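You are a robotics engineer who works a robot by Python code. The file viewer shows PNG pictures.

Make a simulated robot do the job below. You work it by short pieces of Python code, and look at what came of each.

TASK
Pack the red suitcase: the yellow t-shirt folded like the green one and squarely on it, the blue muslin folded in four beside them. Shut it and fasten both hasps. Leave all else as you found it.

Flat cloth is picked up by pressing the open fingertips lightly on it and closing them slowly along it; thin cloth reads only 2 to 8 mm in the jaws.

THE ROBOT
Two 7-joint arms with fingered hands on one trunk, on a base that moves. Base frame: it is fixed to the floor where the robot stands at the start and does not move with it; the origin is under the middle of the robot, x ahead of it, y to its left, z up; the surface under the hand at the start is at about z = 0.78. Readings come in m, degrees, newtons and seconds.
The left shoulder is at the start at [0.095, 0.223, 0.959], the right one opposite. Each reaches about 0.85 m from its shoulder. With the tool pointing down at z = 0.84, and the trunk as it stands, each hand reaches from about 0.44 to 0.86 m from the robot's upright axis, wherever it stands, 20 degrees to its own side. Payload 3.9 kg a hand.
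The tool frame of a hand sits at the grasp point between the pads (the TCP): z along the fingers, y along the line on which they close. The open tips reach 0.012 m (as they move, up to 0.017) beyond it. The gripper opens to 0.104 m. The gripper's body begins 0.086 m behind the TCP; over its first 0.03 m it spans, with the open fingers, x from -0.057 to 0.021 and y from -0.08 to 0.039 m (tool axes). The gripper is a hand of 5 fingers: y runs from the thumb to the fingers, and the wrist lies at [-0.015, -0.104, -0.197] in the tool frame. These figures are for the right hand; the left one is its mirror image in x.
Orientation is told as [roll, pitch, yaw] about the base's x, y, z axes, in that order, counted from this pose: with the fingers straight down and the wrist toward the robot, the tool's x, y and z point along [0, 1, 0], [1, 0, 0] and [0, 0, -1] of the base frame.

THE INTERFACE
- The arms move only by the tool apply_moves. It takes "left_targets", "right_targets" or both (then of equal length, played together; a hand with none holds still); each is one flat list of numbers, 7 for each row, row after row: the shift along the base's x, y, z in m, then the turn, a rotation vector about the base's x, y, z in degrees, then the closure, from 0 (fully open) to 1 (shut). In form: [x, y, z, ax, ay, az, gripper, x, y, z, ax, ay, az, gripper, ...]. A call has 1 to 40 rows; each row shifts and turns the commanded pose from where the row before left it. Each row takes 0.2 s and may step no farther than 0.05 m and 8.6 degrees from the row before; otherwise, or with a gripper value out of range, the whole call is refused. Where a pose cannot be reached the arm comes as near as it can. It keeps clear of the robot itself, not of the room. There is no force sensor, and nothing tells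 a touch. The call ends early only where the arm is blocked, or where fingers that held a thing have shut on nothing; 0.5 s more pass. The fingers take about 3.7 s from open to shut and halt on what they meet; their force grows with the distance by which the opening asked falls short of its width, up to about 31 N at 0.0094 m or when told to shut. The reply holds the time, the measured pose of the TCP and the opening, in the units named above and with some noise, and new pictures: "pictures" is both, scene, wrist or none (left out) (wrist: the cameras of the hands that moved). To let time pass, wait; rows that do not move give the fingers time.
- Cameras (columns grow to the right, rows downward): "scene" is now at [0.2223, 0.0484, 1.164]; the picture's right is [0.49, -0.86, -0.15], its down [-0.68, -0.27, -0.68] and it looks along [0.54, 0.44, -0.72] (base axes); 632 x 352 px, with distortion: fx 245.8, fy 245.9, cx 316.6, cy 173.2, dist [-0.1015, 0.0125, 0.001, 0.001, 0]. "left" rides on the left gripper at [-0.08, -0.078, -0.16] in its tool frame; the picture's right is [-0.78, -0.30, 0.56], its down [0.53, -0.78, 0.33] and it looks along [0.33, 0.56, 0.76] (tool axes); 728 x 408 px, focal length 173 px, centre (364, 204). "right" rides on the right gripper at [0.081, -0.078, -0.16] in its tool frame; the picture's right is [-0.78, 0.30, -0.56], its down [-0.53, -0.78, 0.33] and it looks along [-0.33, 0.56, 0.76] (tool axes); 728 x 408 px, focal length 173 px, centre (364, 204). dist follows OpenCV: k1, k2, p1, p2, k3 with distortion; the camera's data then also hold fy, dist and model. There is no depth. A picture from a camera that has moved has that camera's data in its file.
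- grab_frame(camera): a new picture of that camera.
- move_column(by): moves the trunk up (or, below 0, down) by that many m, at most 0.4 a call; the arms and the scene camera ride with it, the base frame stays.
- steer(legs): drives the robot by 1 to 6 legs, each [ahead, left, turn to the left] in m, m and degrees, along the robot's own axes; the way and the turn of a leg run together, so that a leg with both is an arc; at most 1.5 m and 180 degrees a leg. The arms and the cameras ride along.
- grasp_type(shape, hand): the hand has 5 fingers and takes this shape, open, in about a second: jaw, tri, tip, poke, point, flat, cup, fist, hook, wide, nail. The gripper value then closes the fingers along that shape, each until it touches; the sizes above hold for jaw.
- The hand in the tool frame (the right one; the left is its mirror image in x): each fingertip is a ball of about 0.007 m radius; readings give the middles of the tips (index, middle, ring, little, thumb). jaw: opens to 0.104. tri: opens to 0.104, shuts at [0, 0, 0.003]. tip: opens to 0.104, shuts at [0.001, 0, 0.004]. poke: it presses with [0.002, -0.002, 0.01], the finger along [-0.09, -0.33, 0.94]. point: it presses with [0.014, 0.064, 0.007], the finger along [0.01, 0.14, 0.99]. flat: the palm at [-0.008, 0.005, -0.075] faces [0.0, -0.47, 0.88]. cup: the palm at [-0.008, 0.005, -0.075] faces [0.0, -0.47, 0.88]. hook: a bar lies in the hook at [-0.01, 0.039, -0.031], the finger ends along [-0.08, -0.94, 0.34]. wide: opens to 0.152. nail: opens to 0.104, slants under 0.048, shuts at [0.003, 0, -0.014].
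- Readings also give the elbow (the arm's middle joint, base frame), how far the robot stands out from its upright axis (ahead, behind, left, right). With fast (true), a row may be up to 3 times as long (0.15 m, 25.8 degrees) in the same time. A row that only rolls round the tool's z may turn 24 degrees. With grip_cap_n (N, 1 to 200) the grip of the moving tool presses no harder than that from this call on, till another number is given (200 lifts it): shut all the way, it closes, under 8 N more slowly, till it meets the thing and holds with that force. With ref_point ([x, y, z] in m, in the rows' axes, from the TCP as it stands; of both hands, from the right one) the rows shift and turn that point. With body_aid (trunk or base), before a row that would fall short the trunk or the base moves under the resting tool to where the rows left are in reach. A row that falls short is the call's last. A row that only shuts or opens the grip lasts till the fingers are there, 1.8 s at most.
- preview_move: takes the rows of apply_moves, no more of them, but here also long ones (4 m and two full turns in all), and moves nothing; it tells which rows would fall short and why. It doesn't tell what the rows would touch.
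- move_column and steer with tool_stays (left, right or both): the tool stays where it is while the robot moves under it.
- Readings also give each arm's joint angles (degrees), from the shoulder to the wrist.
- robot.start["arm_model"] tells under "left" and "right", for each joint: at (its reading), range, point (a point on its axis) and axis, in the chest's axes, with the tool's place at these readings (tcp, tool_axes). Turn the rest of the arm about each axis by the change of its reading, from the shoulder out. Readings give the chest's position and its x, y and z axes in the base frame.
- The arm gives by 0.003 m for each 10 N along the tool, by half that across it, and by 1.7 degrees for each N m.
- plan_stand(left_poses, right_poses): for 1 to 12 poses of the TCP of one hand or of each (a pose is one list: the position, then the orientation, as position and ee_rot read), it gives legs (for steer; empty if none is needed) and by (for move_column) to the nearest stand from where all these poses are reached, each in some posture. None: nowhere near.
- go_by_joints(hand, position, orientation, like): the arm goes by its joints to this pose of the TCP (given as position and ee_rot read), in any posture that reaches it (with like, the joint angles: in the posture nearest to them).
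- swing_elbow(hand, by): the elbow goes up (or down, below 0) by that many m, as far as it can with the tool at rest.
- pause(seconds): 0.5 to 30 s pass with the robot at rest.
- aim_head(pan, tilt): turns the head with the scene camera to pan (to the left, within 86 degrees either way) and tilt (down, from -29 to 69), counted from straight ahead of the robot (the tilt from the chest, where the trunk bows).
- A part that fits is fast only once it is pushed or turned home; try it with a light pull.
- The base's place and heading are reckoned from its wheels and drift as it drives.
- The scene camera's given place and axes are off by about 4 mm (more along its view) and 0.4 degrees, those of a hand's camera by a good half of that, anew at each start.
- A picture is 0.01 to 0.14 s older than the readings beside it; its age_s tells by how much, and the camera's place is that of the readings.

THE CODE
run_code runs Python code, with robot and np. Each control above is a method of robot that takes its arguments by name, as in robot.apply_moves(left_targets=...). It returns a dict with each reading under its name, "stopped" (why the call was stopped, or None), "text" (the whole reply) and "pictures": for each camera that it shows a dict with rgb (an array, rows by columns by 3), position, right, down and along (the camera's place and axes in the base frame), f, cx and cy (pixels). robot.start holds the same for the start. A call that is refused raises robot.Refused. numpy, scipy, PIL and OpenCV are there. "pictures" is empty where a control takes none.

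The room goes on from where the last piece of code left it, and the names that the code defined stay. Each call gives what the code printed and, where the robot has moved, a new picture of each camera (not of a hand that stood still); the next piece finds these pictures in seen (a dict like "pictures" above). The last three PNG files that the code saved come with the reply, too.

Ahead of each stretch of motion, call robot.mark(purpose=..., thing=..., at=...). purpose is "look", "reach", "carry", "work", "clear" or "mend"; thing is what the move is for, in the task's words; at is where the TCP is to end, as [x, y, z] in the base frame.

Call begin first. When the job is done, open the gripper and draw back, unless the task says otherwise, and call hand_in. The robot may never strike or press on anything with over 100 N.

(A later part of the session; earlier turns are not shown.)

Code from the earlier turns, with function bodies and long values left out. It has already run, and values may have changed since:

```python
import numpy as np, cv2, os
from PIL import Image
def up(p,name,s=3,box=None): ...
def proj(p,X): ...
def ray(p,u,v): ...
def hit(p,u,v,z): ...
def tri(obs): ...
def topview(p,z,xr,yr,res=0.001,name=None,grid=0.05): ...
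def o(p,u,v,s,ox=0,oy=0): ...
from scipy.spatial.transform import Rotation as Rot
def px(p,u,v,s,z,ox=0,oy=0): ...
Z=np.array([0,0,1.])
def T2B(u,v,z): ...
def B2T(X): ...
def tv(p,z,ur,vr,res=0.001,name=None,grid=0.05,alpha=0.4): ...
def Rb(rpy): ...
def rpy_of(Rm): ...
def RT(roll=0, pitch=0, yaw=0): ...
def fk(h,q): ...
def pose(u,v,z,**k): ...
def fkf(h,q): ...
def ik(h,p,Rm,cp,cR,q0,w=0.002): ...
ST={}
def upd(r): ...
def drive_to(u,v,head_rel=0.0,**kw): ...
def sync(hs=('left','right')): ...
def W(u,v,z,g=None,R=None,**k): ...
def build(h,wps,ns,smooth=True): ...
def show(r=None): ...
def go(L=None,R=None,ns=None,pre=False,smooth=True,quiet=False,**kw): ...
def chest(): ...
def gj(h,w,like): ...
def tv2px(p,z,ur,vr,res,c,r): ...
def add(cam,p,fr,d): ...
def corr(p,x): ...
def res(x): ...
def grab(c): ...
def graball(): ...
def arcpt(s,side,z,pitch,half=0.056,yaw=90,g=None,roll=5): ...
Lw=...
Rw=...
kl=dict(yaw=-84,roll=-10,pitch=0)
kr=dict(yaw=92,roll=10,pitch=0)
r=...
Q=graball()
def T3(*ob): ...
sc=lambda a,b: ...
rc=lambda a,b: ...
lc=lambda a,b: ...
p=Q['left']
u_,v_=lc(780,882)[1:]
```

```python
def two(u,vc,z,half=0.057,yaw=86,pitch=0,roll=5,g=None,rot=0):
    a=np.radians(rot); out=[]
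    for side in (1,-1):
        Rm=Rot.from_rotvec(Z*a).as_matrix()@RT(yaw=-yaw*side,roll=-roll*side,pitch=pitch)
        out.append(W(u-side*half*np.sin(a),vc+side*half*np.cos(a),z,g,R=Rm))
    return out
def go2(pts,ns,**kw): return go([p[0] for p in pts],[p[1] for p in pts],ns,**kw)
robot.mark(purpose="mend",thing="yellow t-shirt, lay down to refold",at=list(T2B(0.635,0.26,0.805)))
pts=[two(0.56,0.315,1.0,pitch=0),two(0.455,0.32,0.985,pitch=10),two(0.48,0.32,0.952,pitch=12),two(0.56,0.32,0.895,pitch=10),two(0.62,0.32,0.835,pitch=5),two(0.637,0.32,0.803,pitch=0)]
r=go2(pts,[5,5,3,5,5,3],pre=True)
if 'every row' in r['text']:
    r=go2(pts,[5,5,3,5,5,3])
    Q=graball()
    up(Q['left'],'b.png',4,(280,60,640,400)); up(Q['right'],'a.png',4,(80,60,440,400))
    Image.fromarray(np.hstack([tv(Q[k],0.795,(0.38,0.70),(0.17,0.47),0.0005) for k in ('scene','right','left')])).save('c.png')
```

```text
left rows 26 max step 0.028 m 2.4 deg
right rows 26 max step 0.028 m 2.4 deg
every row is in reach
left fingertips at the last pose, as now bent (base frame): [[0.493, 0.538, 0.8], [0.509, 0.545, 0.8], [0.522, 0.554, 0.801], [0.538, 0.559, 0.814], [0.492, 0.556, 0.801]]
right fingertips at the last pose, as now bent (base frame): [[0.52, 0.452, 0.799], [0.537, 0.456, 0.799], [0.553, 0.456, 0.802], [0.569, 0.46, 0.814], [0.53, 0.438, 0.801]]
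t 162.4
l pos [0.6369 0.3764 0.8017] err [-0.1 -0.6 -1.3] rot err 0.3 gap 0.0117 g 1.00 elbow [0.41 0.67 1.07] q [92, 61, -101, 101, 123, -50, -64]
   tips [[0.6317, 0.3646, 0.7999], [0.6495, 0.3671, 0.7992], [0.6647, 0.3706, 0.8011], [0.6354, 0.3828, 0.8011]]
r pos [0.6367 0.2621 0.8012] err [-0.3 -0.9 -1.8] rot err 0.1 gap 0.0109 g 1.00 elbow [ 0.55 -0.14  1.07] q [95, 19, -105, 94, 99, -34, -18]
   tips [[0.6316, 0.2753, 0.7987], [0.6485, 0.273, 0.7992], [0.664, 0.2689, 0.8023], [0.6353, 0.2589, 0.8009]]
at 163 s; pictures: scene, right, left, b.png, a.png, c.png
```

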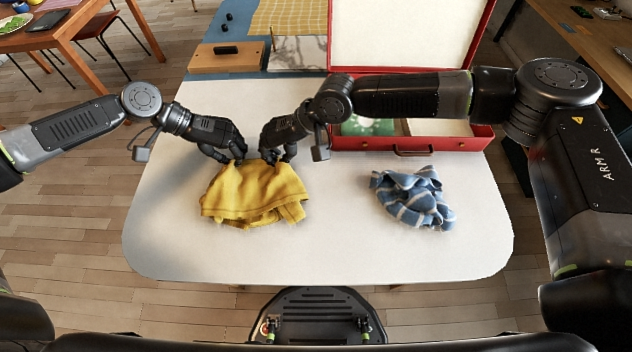

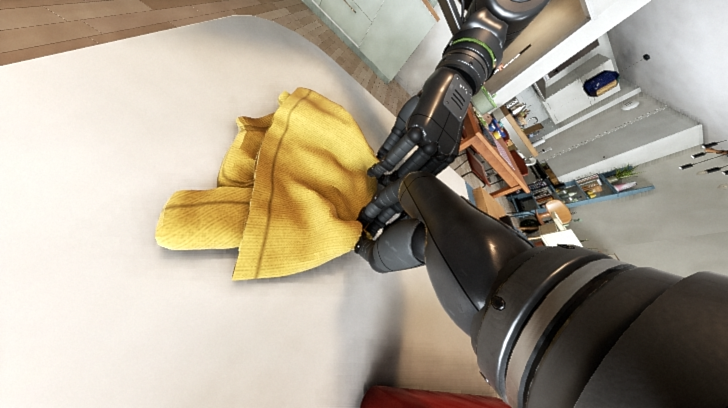

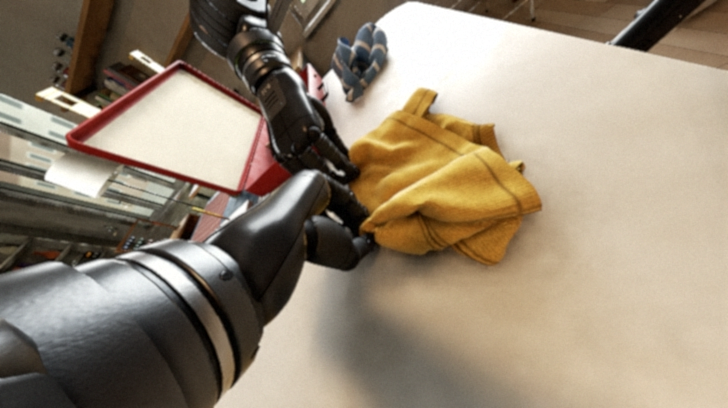

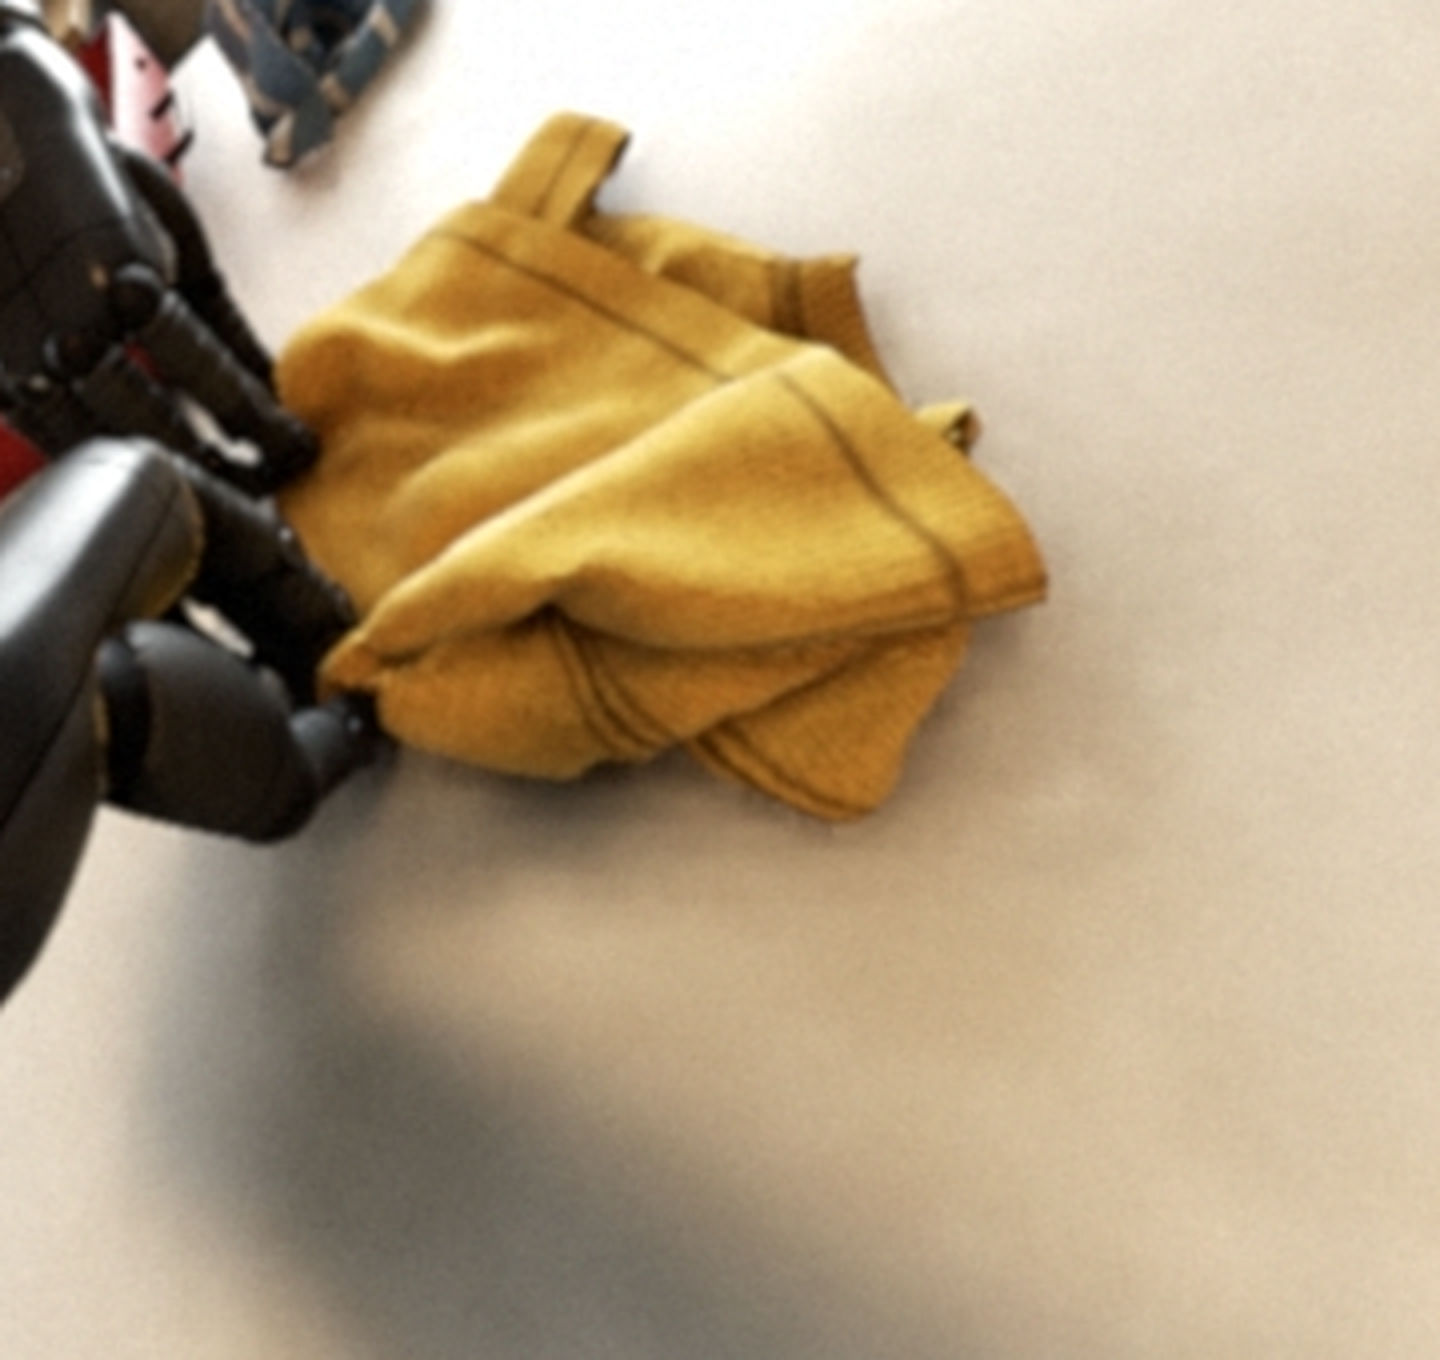

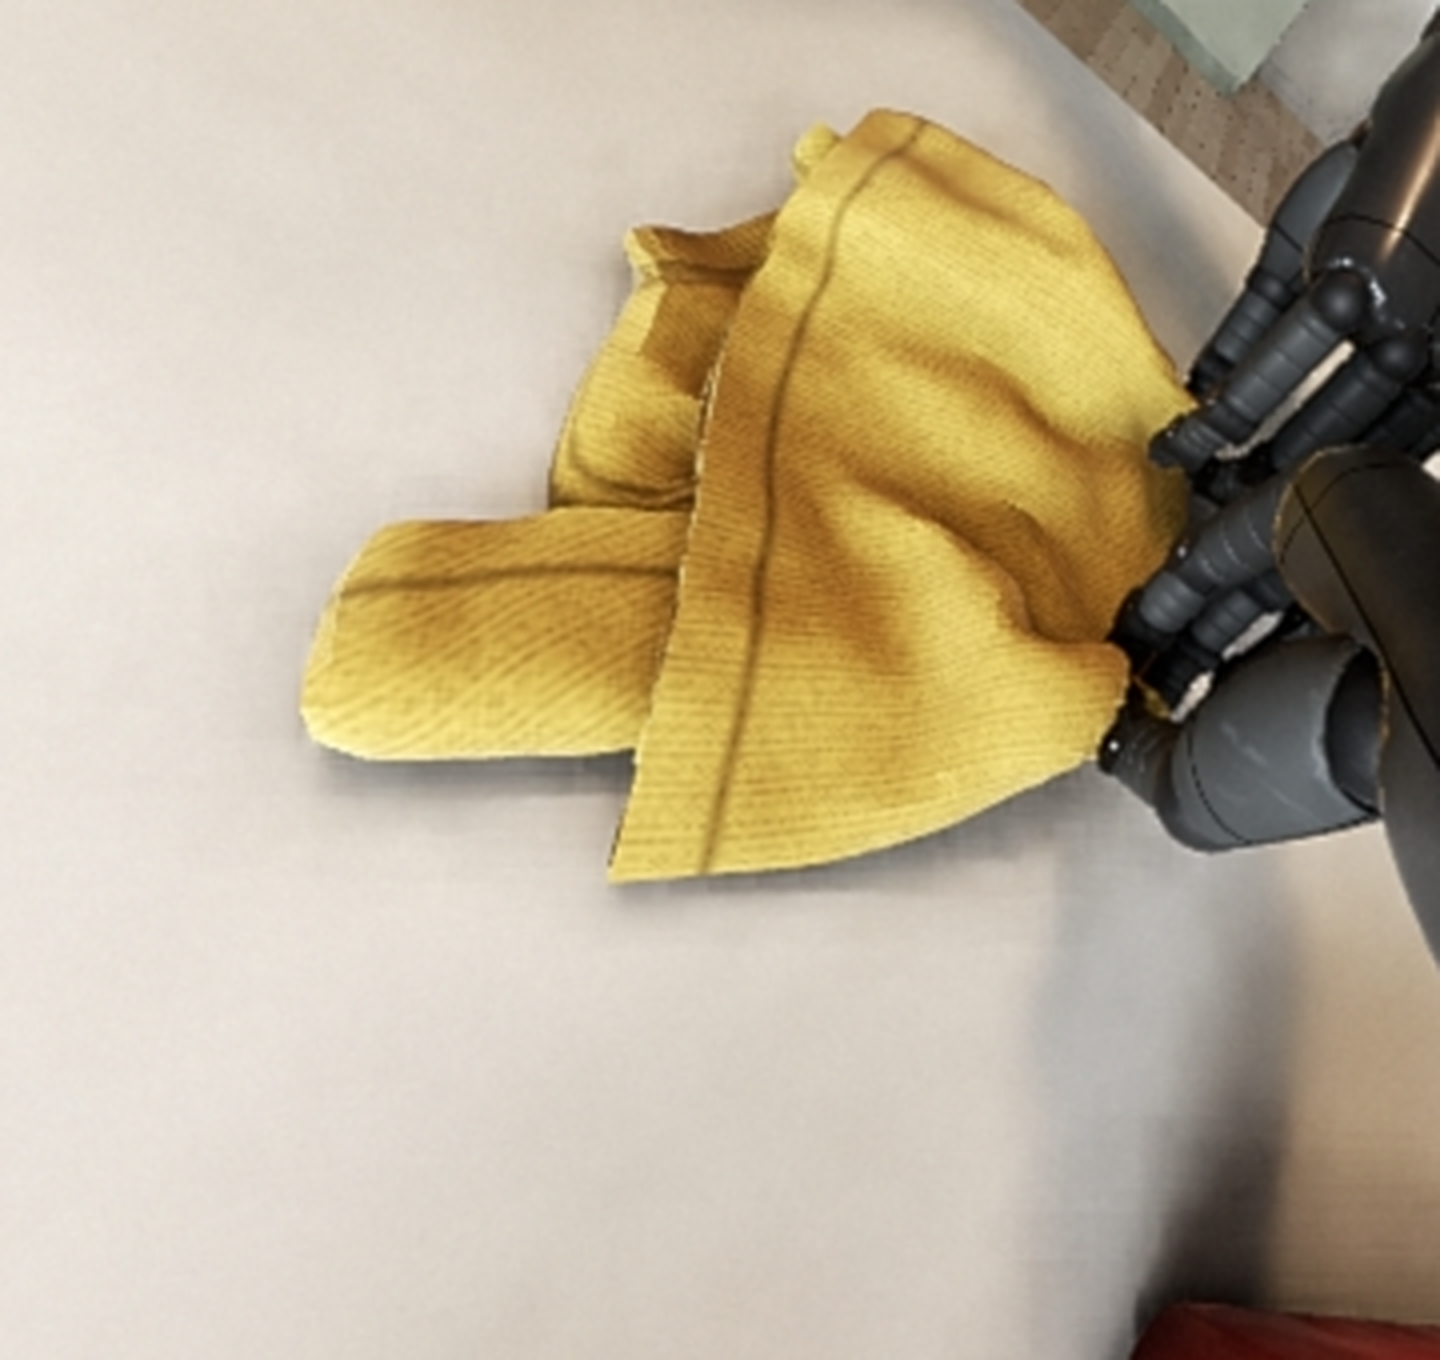

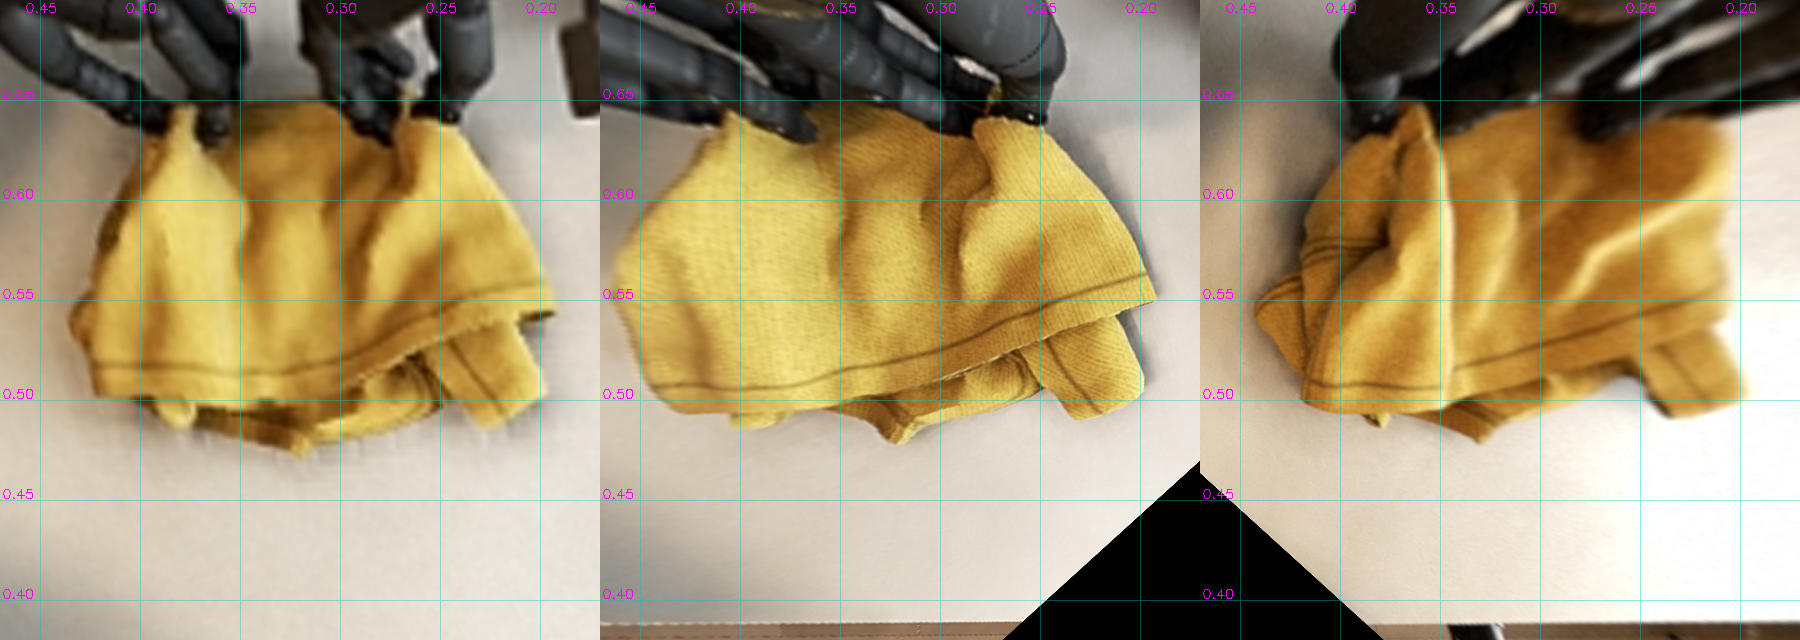

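```python
r=go2([two(0.637,0.32,0.803,g=0.78),two(0.625,0.315,0.86,half=0.075,g=0.78),two(0.545,0.31,0.865,half=0.115,g=0.8,rot=10)],[5,3,5],quiet=True)
r=drive_to(0.11,0.33,tool_stays='both'); print(r['stopped'],r['robot x, y, heading'],B2T(list(r['robot x, y, heading'][:2])+[0])); show(); sync()
Q=graball()
up(Q['left'],'b.png',5,(280,100,540,380)); up(Q['right'],'a.png',5,(180,80,460,360))
Image.fromarray(np.hstack([tv(Q[k],0.795,(0.40,0.70),(0.17,0.47),0.0005) for k in ('scene','right','left')])).save('c.png')
```

```text
leg [-0.07785727  0.16068213] -0.4000000000000006
None [0.0061, 0.3517, 17.7] [0.1115759  0.33358795 0.        ]
l pos [0.5238 0.4239 0.8644] err [-1.2  0.7 -0.6] rot err 0.1 gap 0.0205 g 0.80 elbow [0.37 0.81 1.1 ] q [102, 54, -103, 119, 100, -40, -17]
   tips [[0.5231, 0.4046, 0.8616], [0.5397, 0.4087, 0.8618], [0.5553, 0.4117, 0.8659], [0.5194, 0.4422, 0.8599]]
r pos [0.5643 0.1971 0.8632] err [-0.7  0.4 -1.8] rot err 0.1 gap 0.0226 g 0.80 elbow [ 0.38 -0.13  1.08] q [94, 51, -93, 100, 123, -60, -59]
   tips [[0.5559, 0.215, 0.8613], [0.5732, 0.2153, 0.8602], [0.5894, 0.218, 0.8648], [0.5665, 0.1782, 0.8585]]
at 171 s; pictures: scene, right, left, b.png, a.png, c.png
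```

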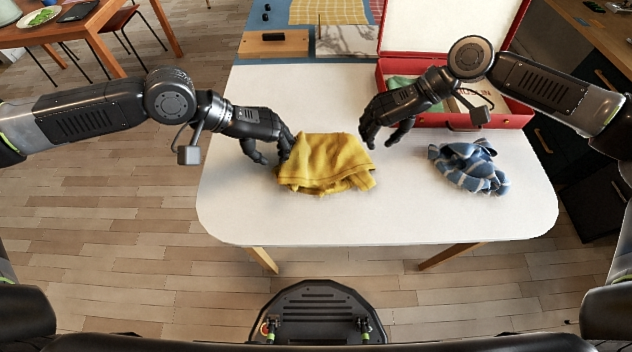

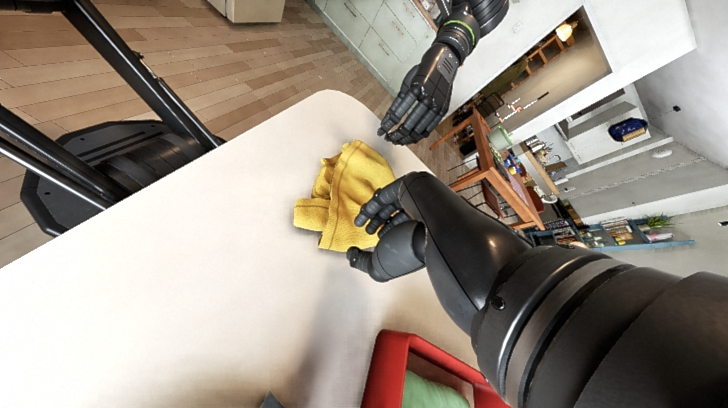

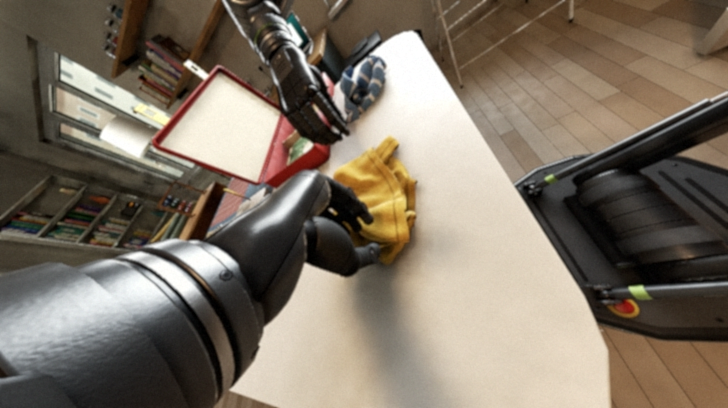

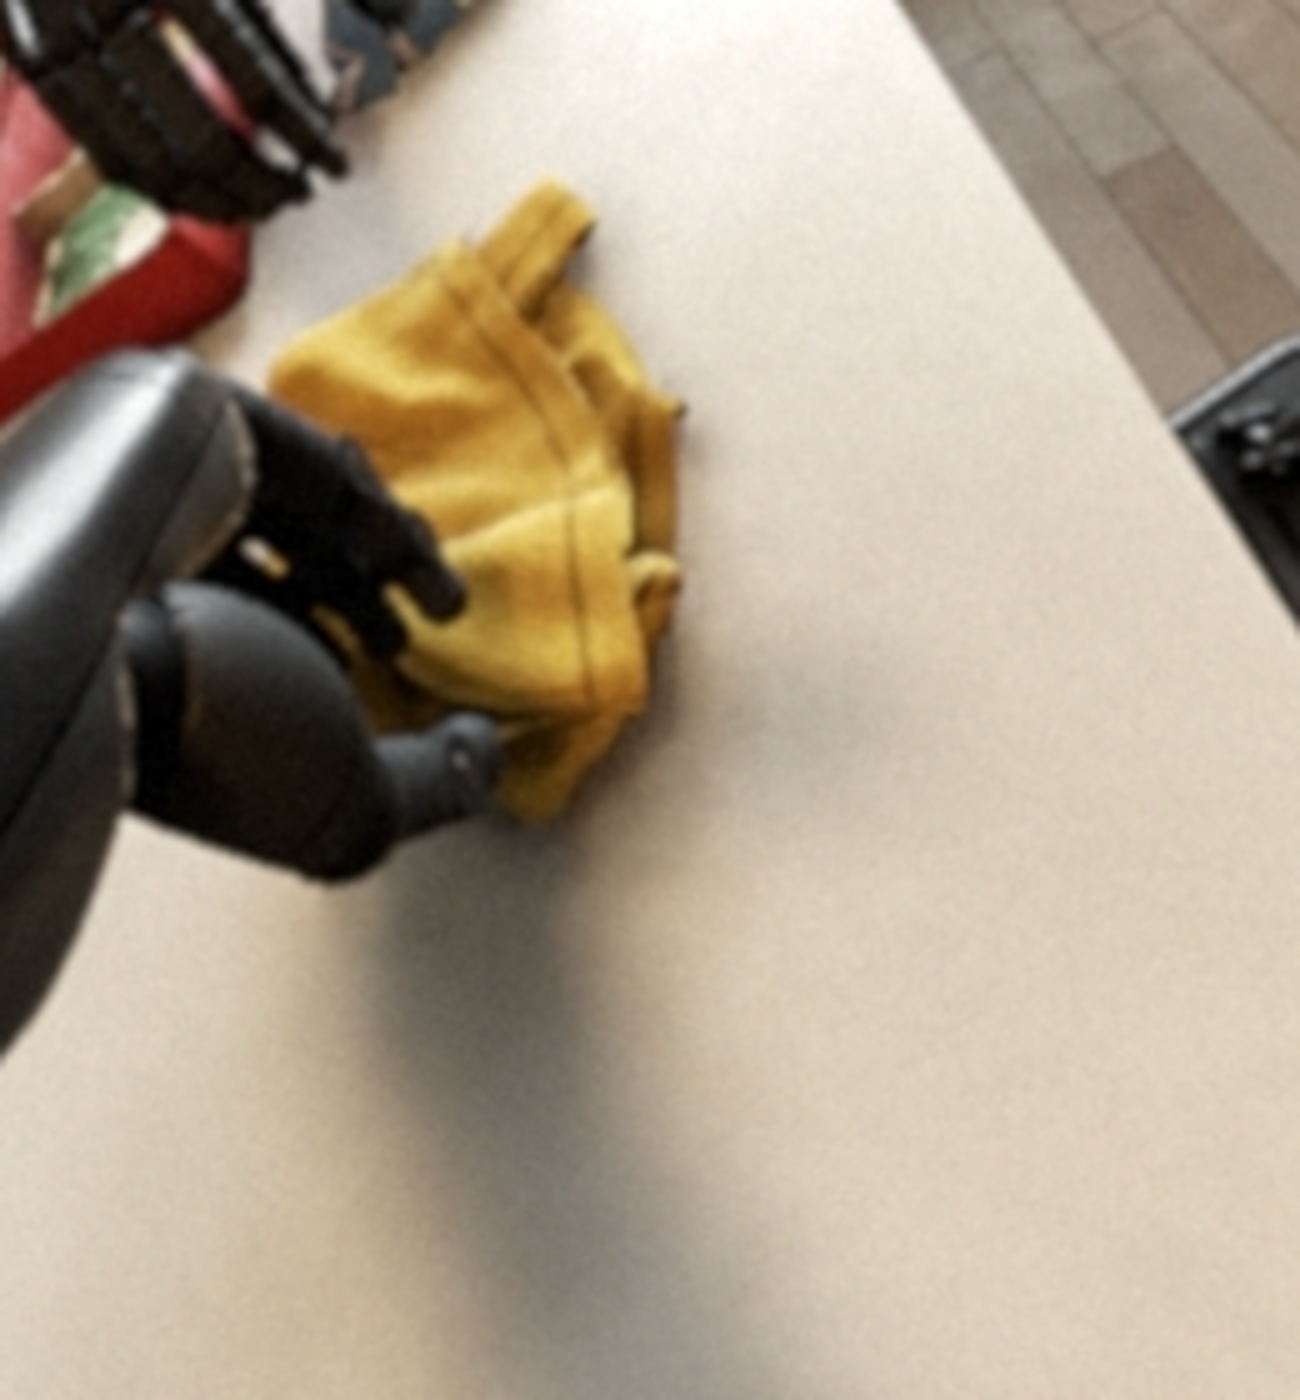

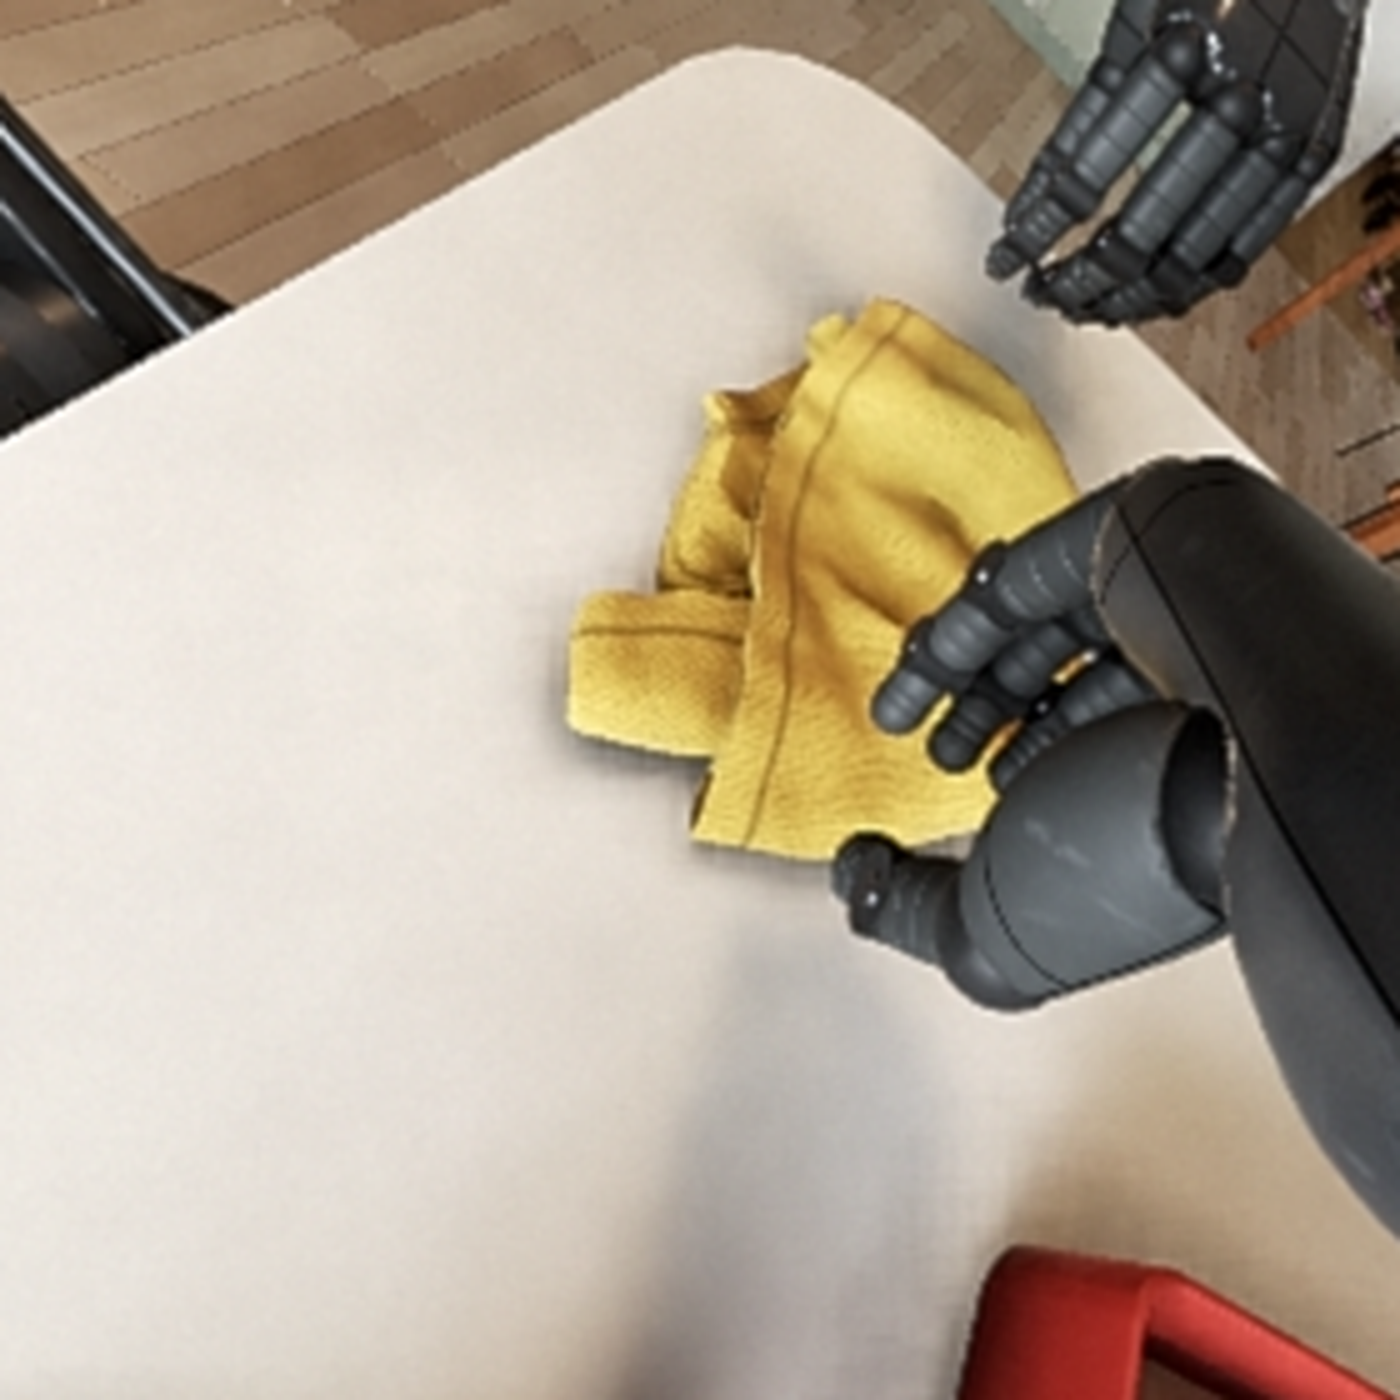

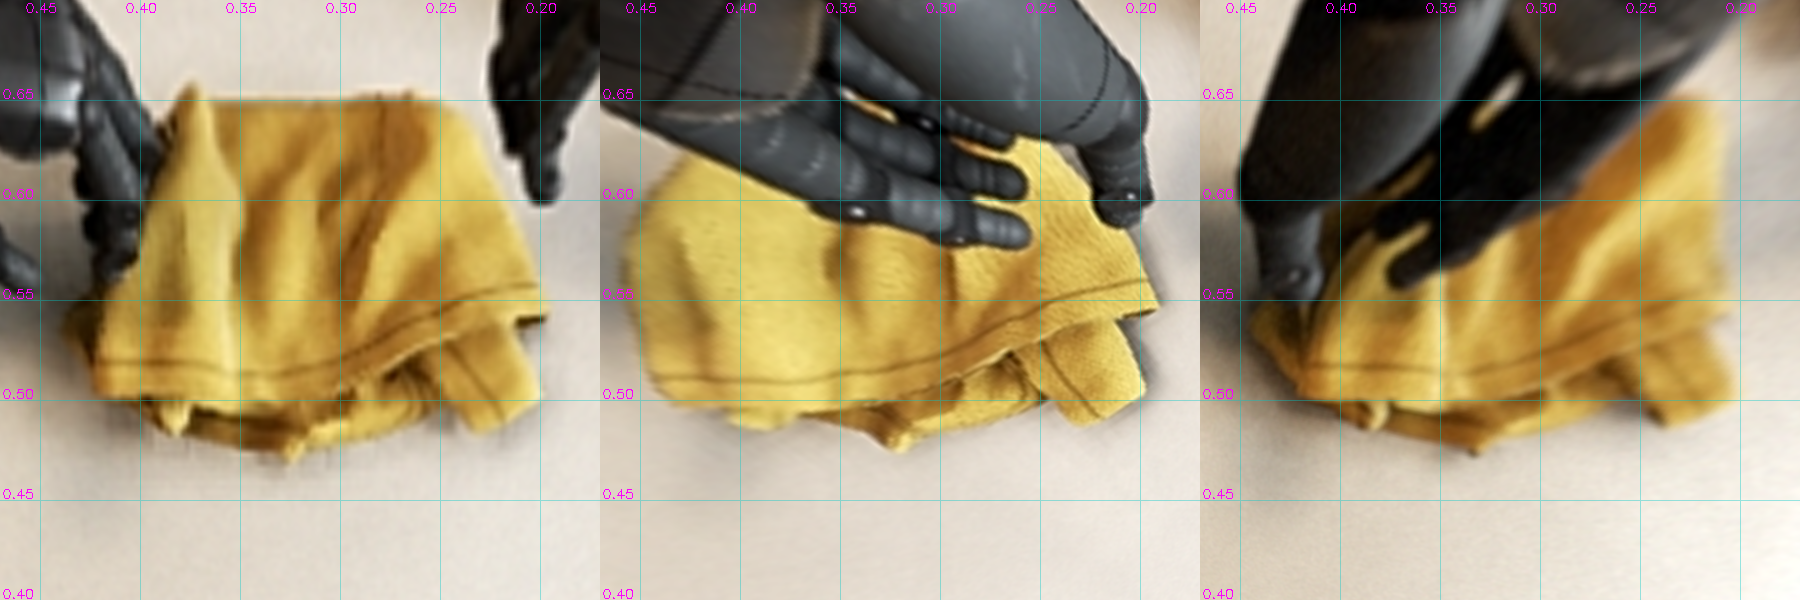

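```python
import inspect
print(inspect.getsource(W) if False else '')
Q=graball()
print(Q.keys())
up(Q['scene'],'s.png',2)
tv(Q['scene'],0.79,(0.35,0.95),(-0.3,0.62),0.001,'tv.png',0.05)
show()
```

```text
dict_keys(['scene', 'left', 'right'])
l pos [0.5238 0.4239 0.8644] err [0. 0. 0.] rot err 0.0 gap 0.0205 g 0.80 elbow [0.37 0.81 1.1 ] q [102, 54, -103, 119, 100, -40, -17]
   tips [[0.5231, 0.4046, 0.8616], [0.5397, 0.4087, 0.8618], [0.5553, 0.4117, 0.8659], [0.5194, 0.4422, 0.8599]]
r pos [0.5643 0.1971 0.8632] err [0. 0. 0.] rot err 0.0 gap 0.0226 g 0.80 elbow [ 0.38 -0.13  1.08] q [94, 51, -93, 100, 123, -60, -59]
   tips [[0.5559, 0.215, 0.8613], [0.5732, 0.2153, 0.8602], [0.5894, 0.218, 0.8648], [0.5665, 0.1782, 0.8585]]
at 171 s; pictures: s.png, tv.png
```

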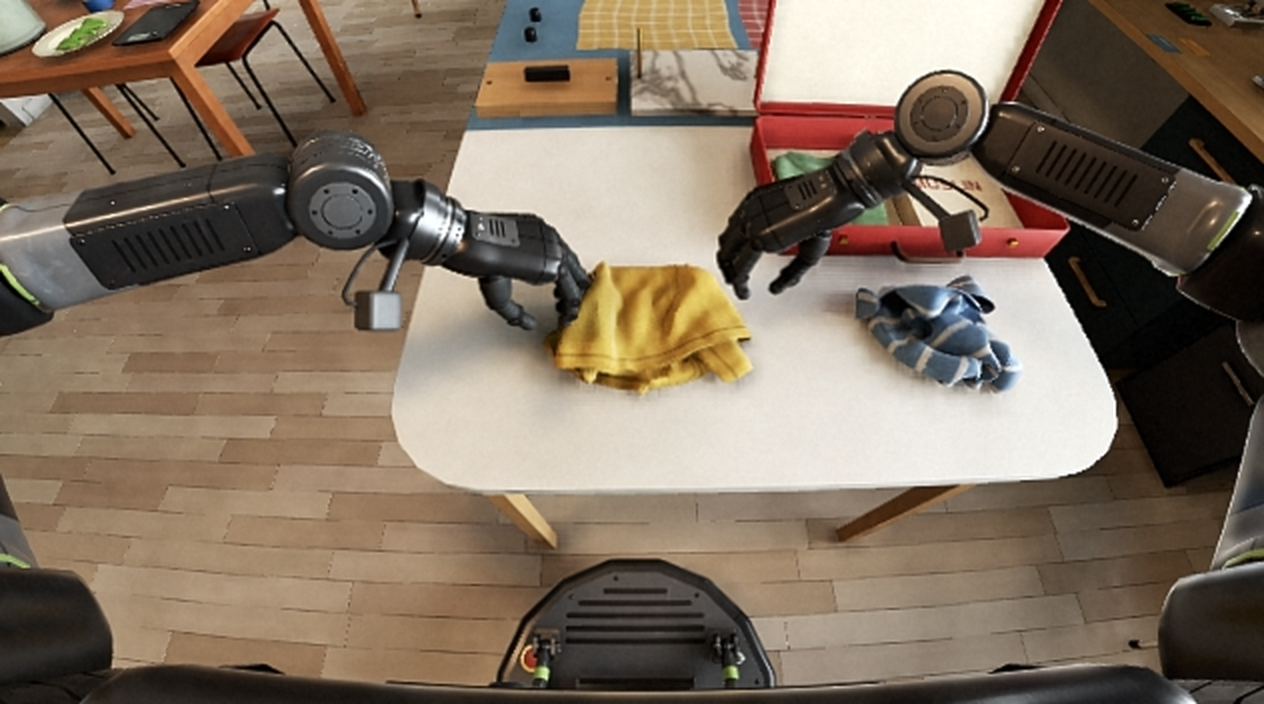

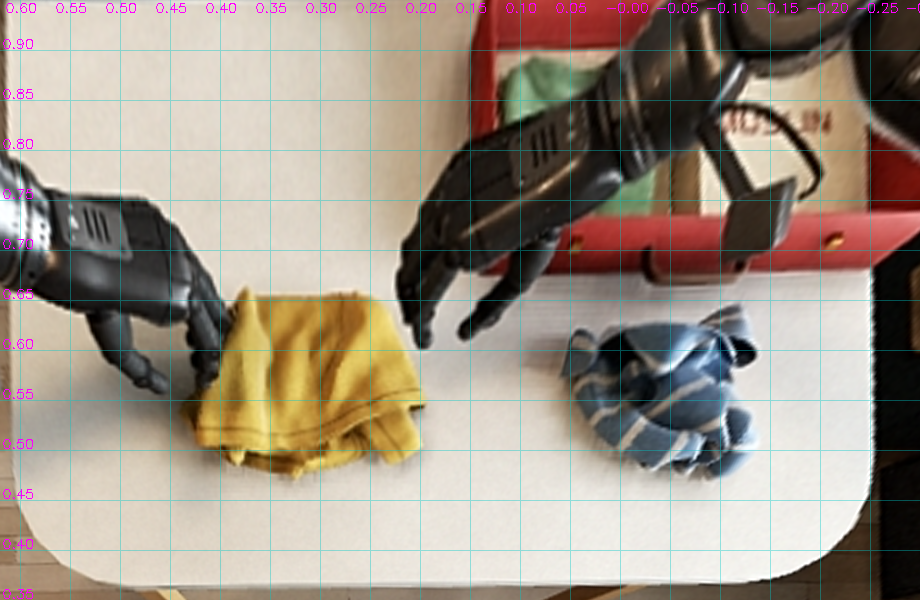

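```python
up(Q['left'],'l.png',2)
up(Q['right'],'r.png',2)
up(Q['scene'],'s.png',6,(260,110,400,210))
```

```text
at 171 s; pictures: l.png, r.png, s.png
```

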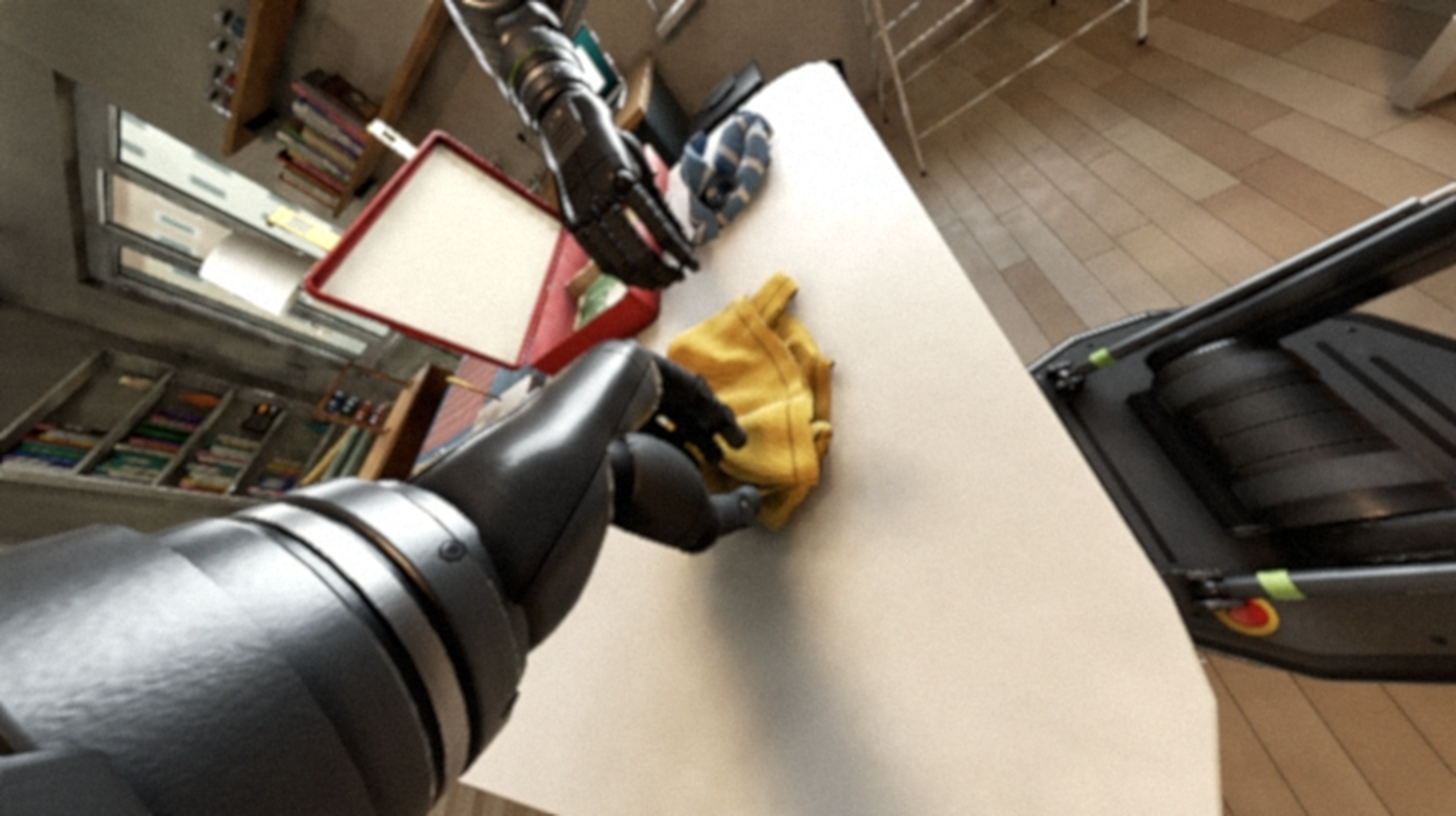

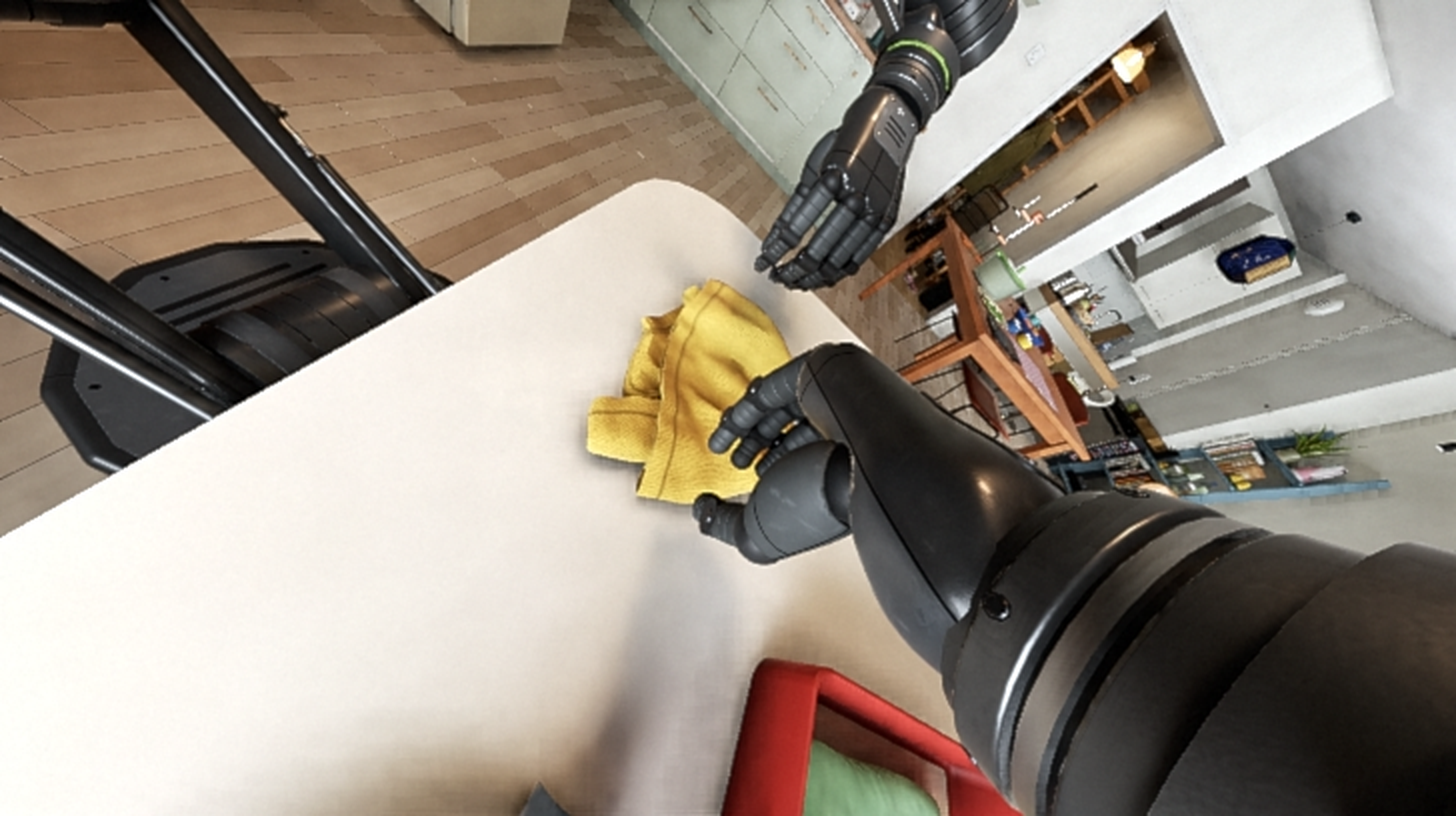

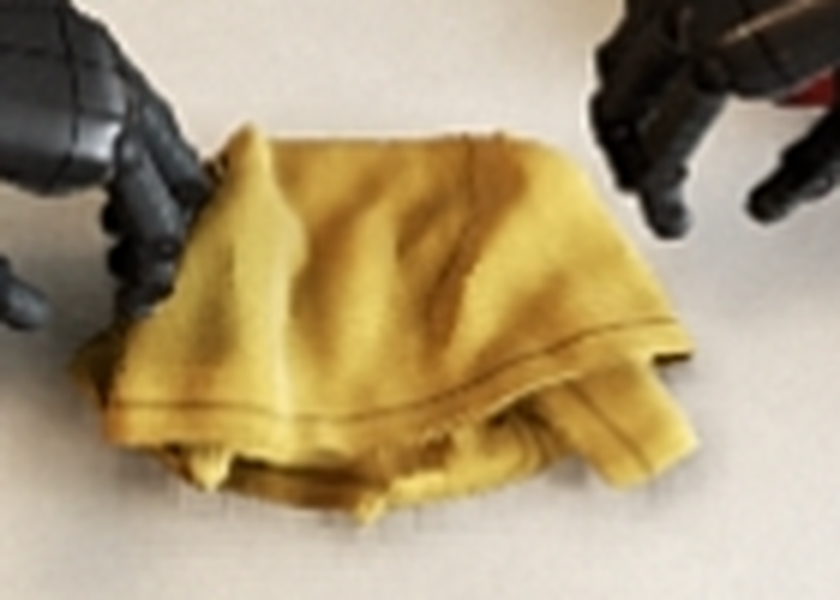

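```python
up(Q['left'],'l.png',8,(320,125,440,275))
up(Q['right'],'r.png',8,(280,130,410,270))
```

```text
at 171 s; pictures: l.png, r.png
```

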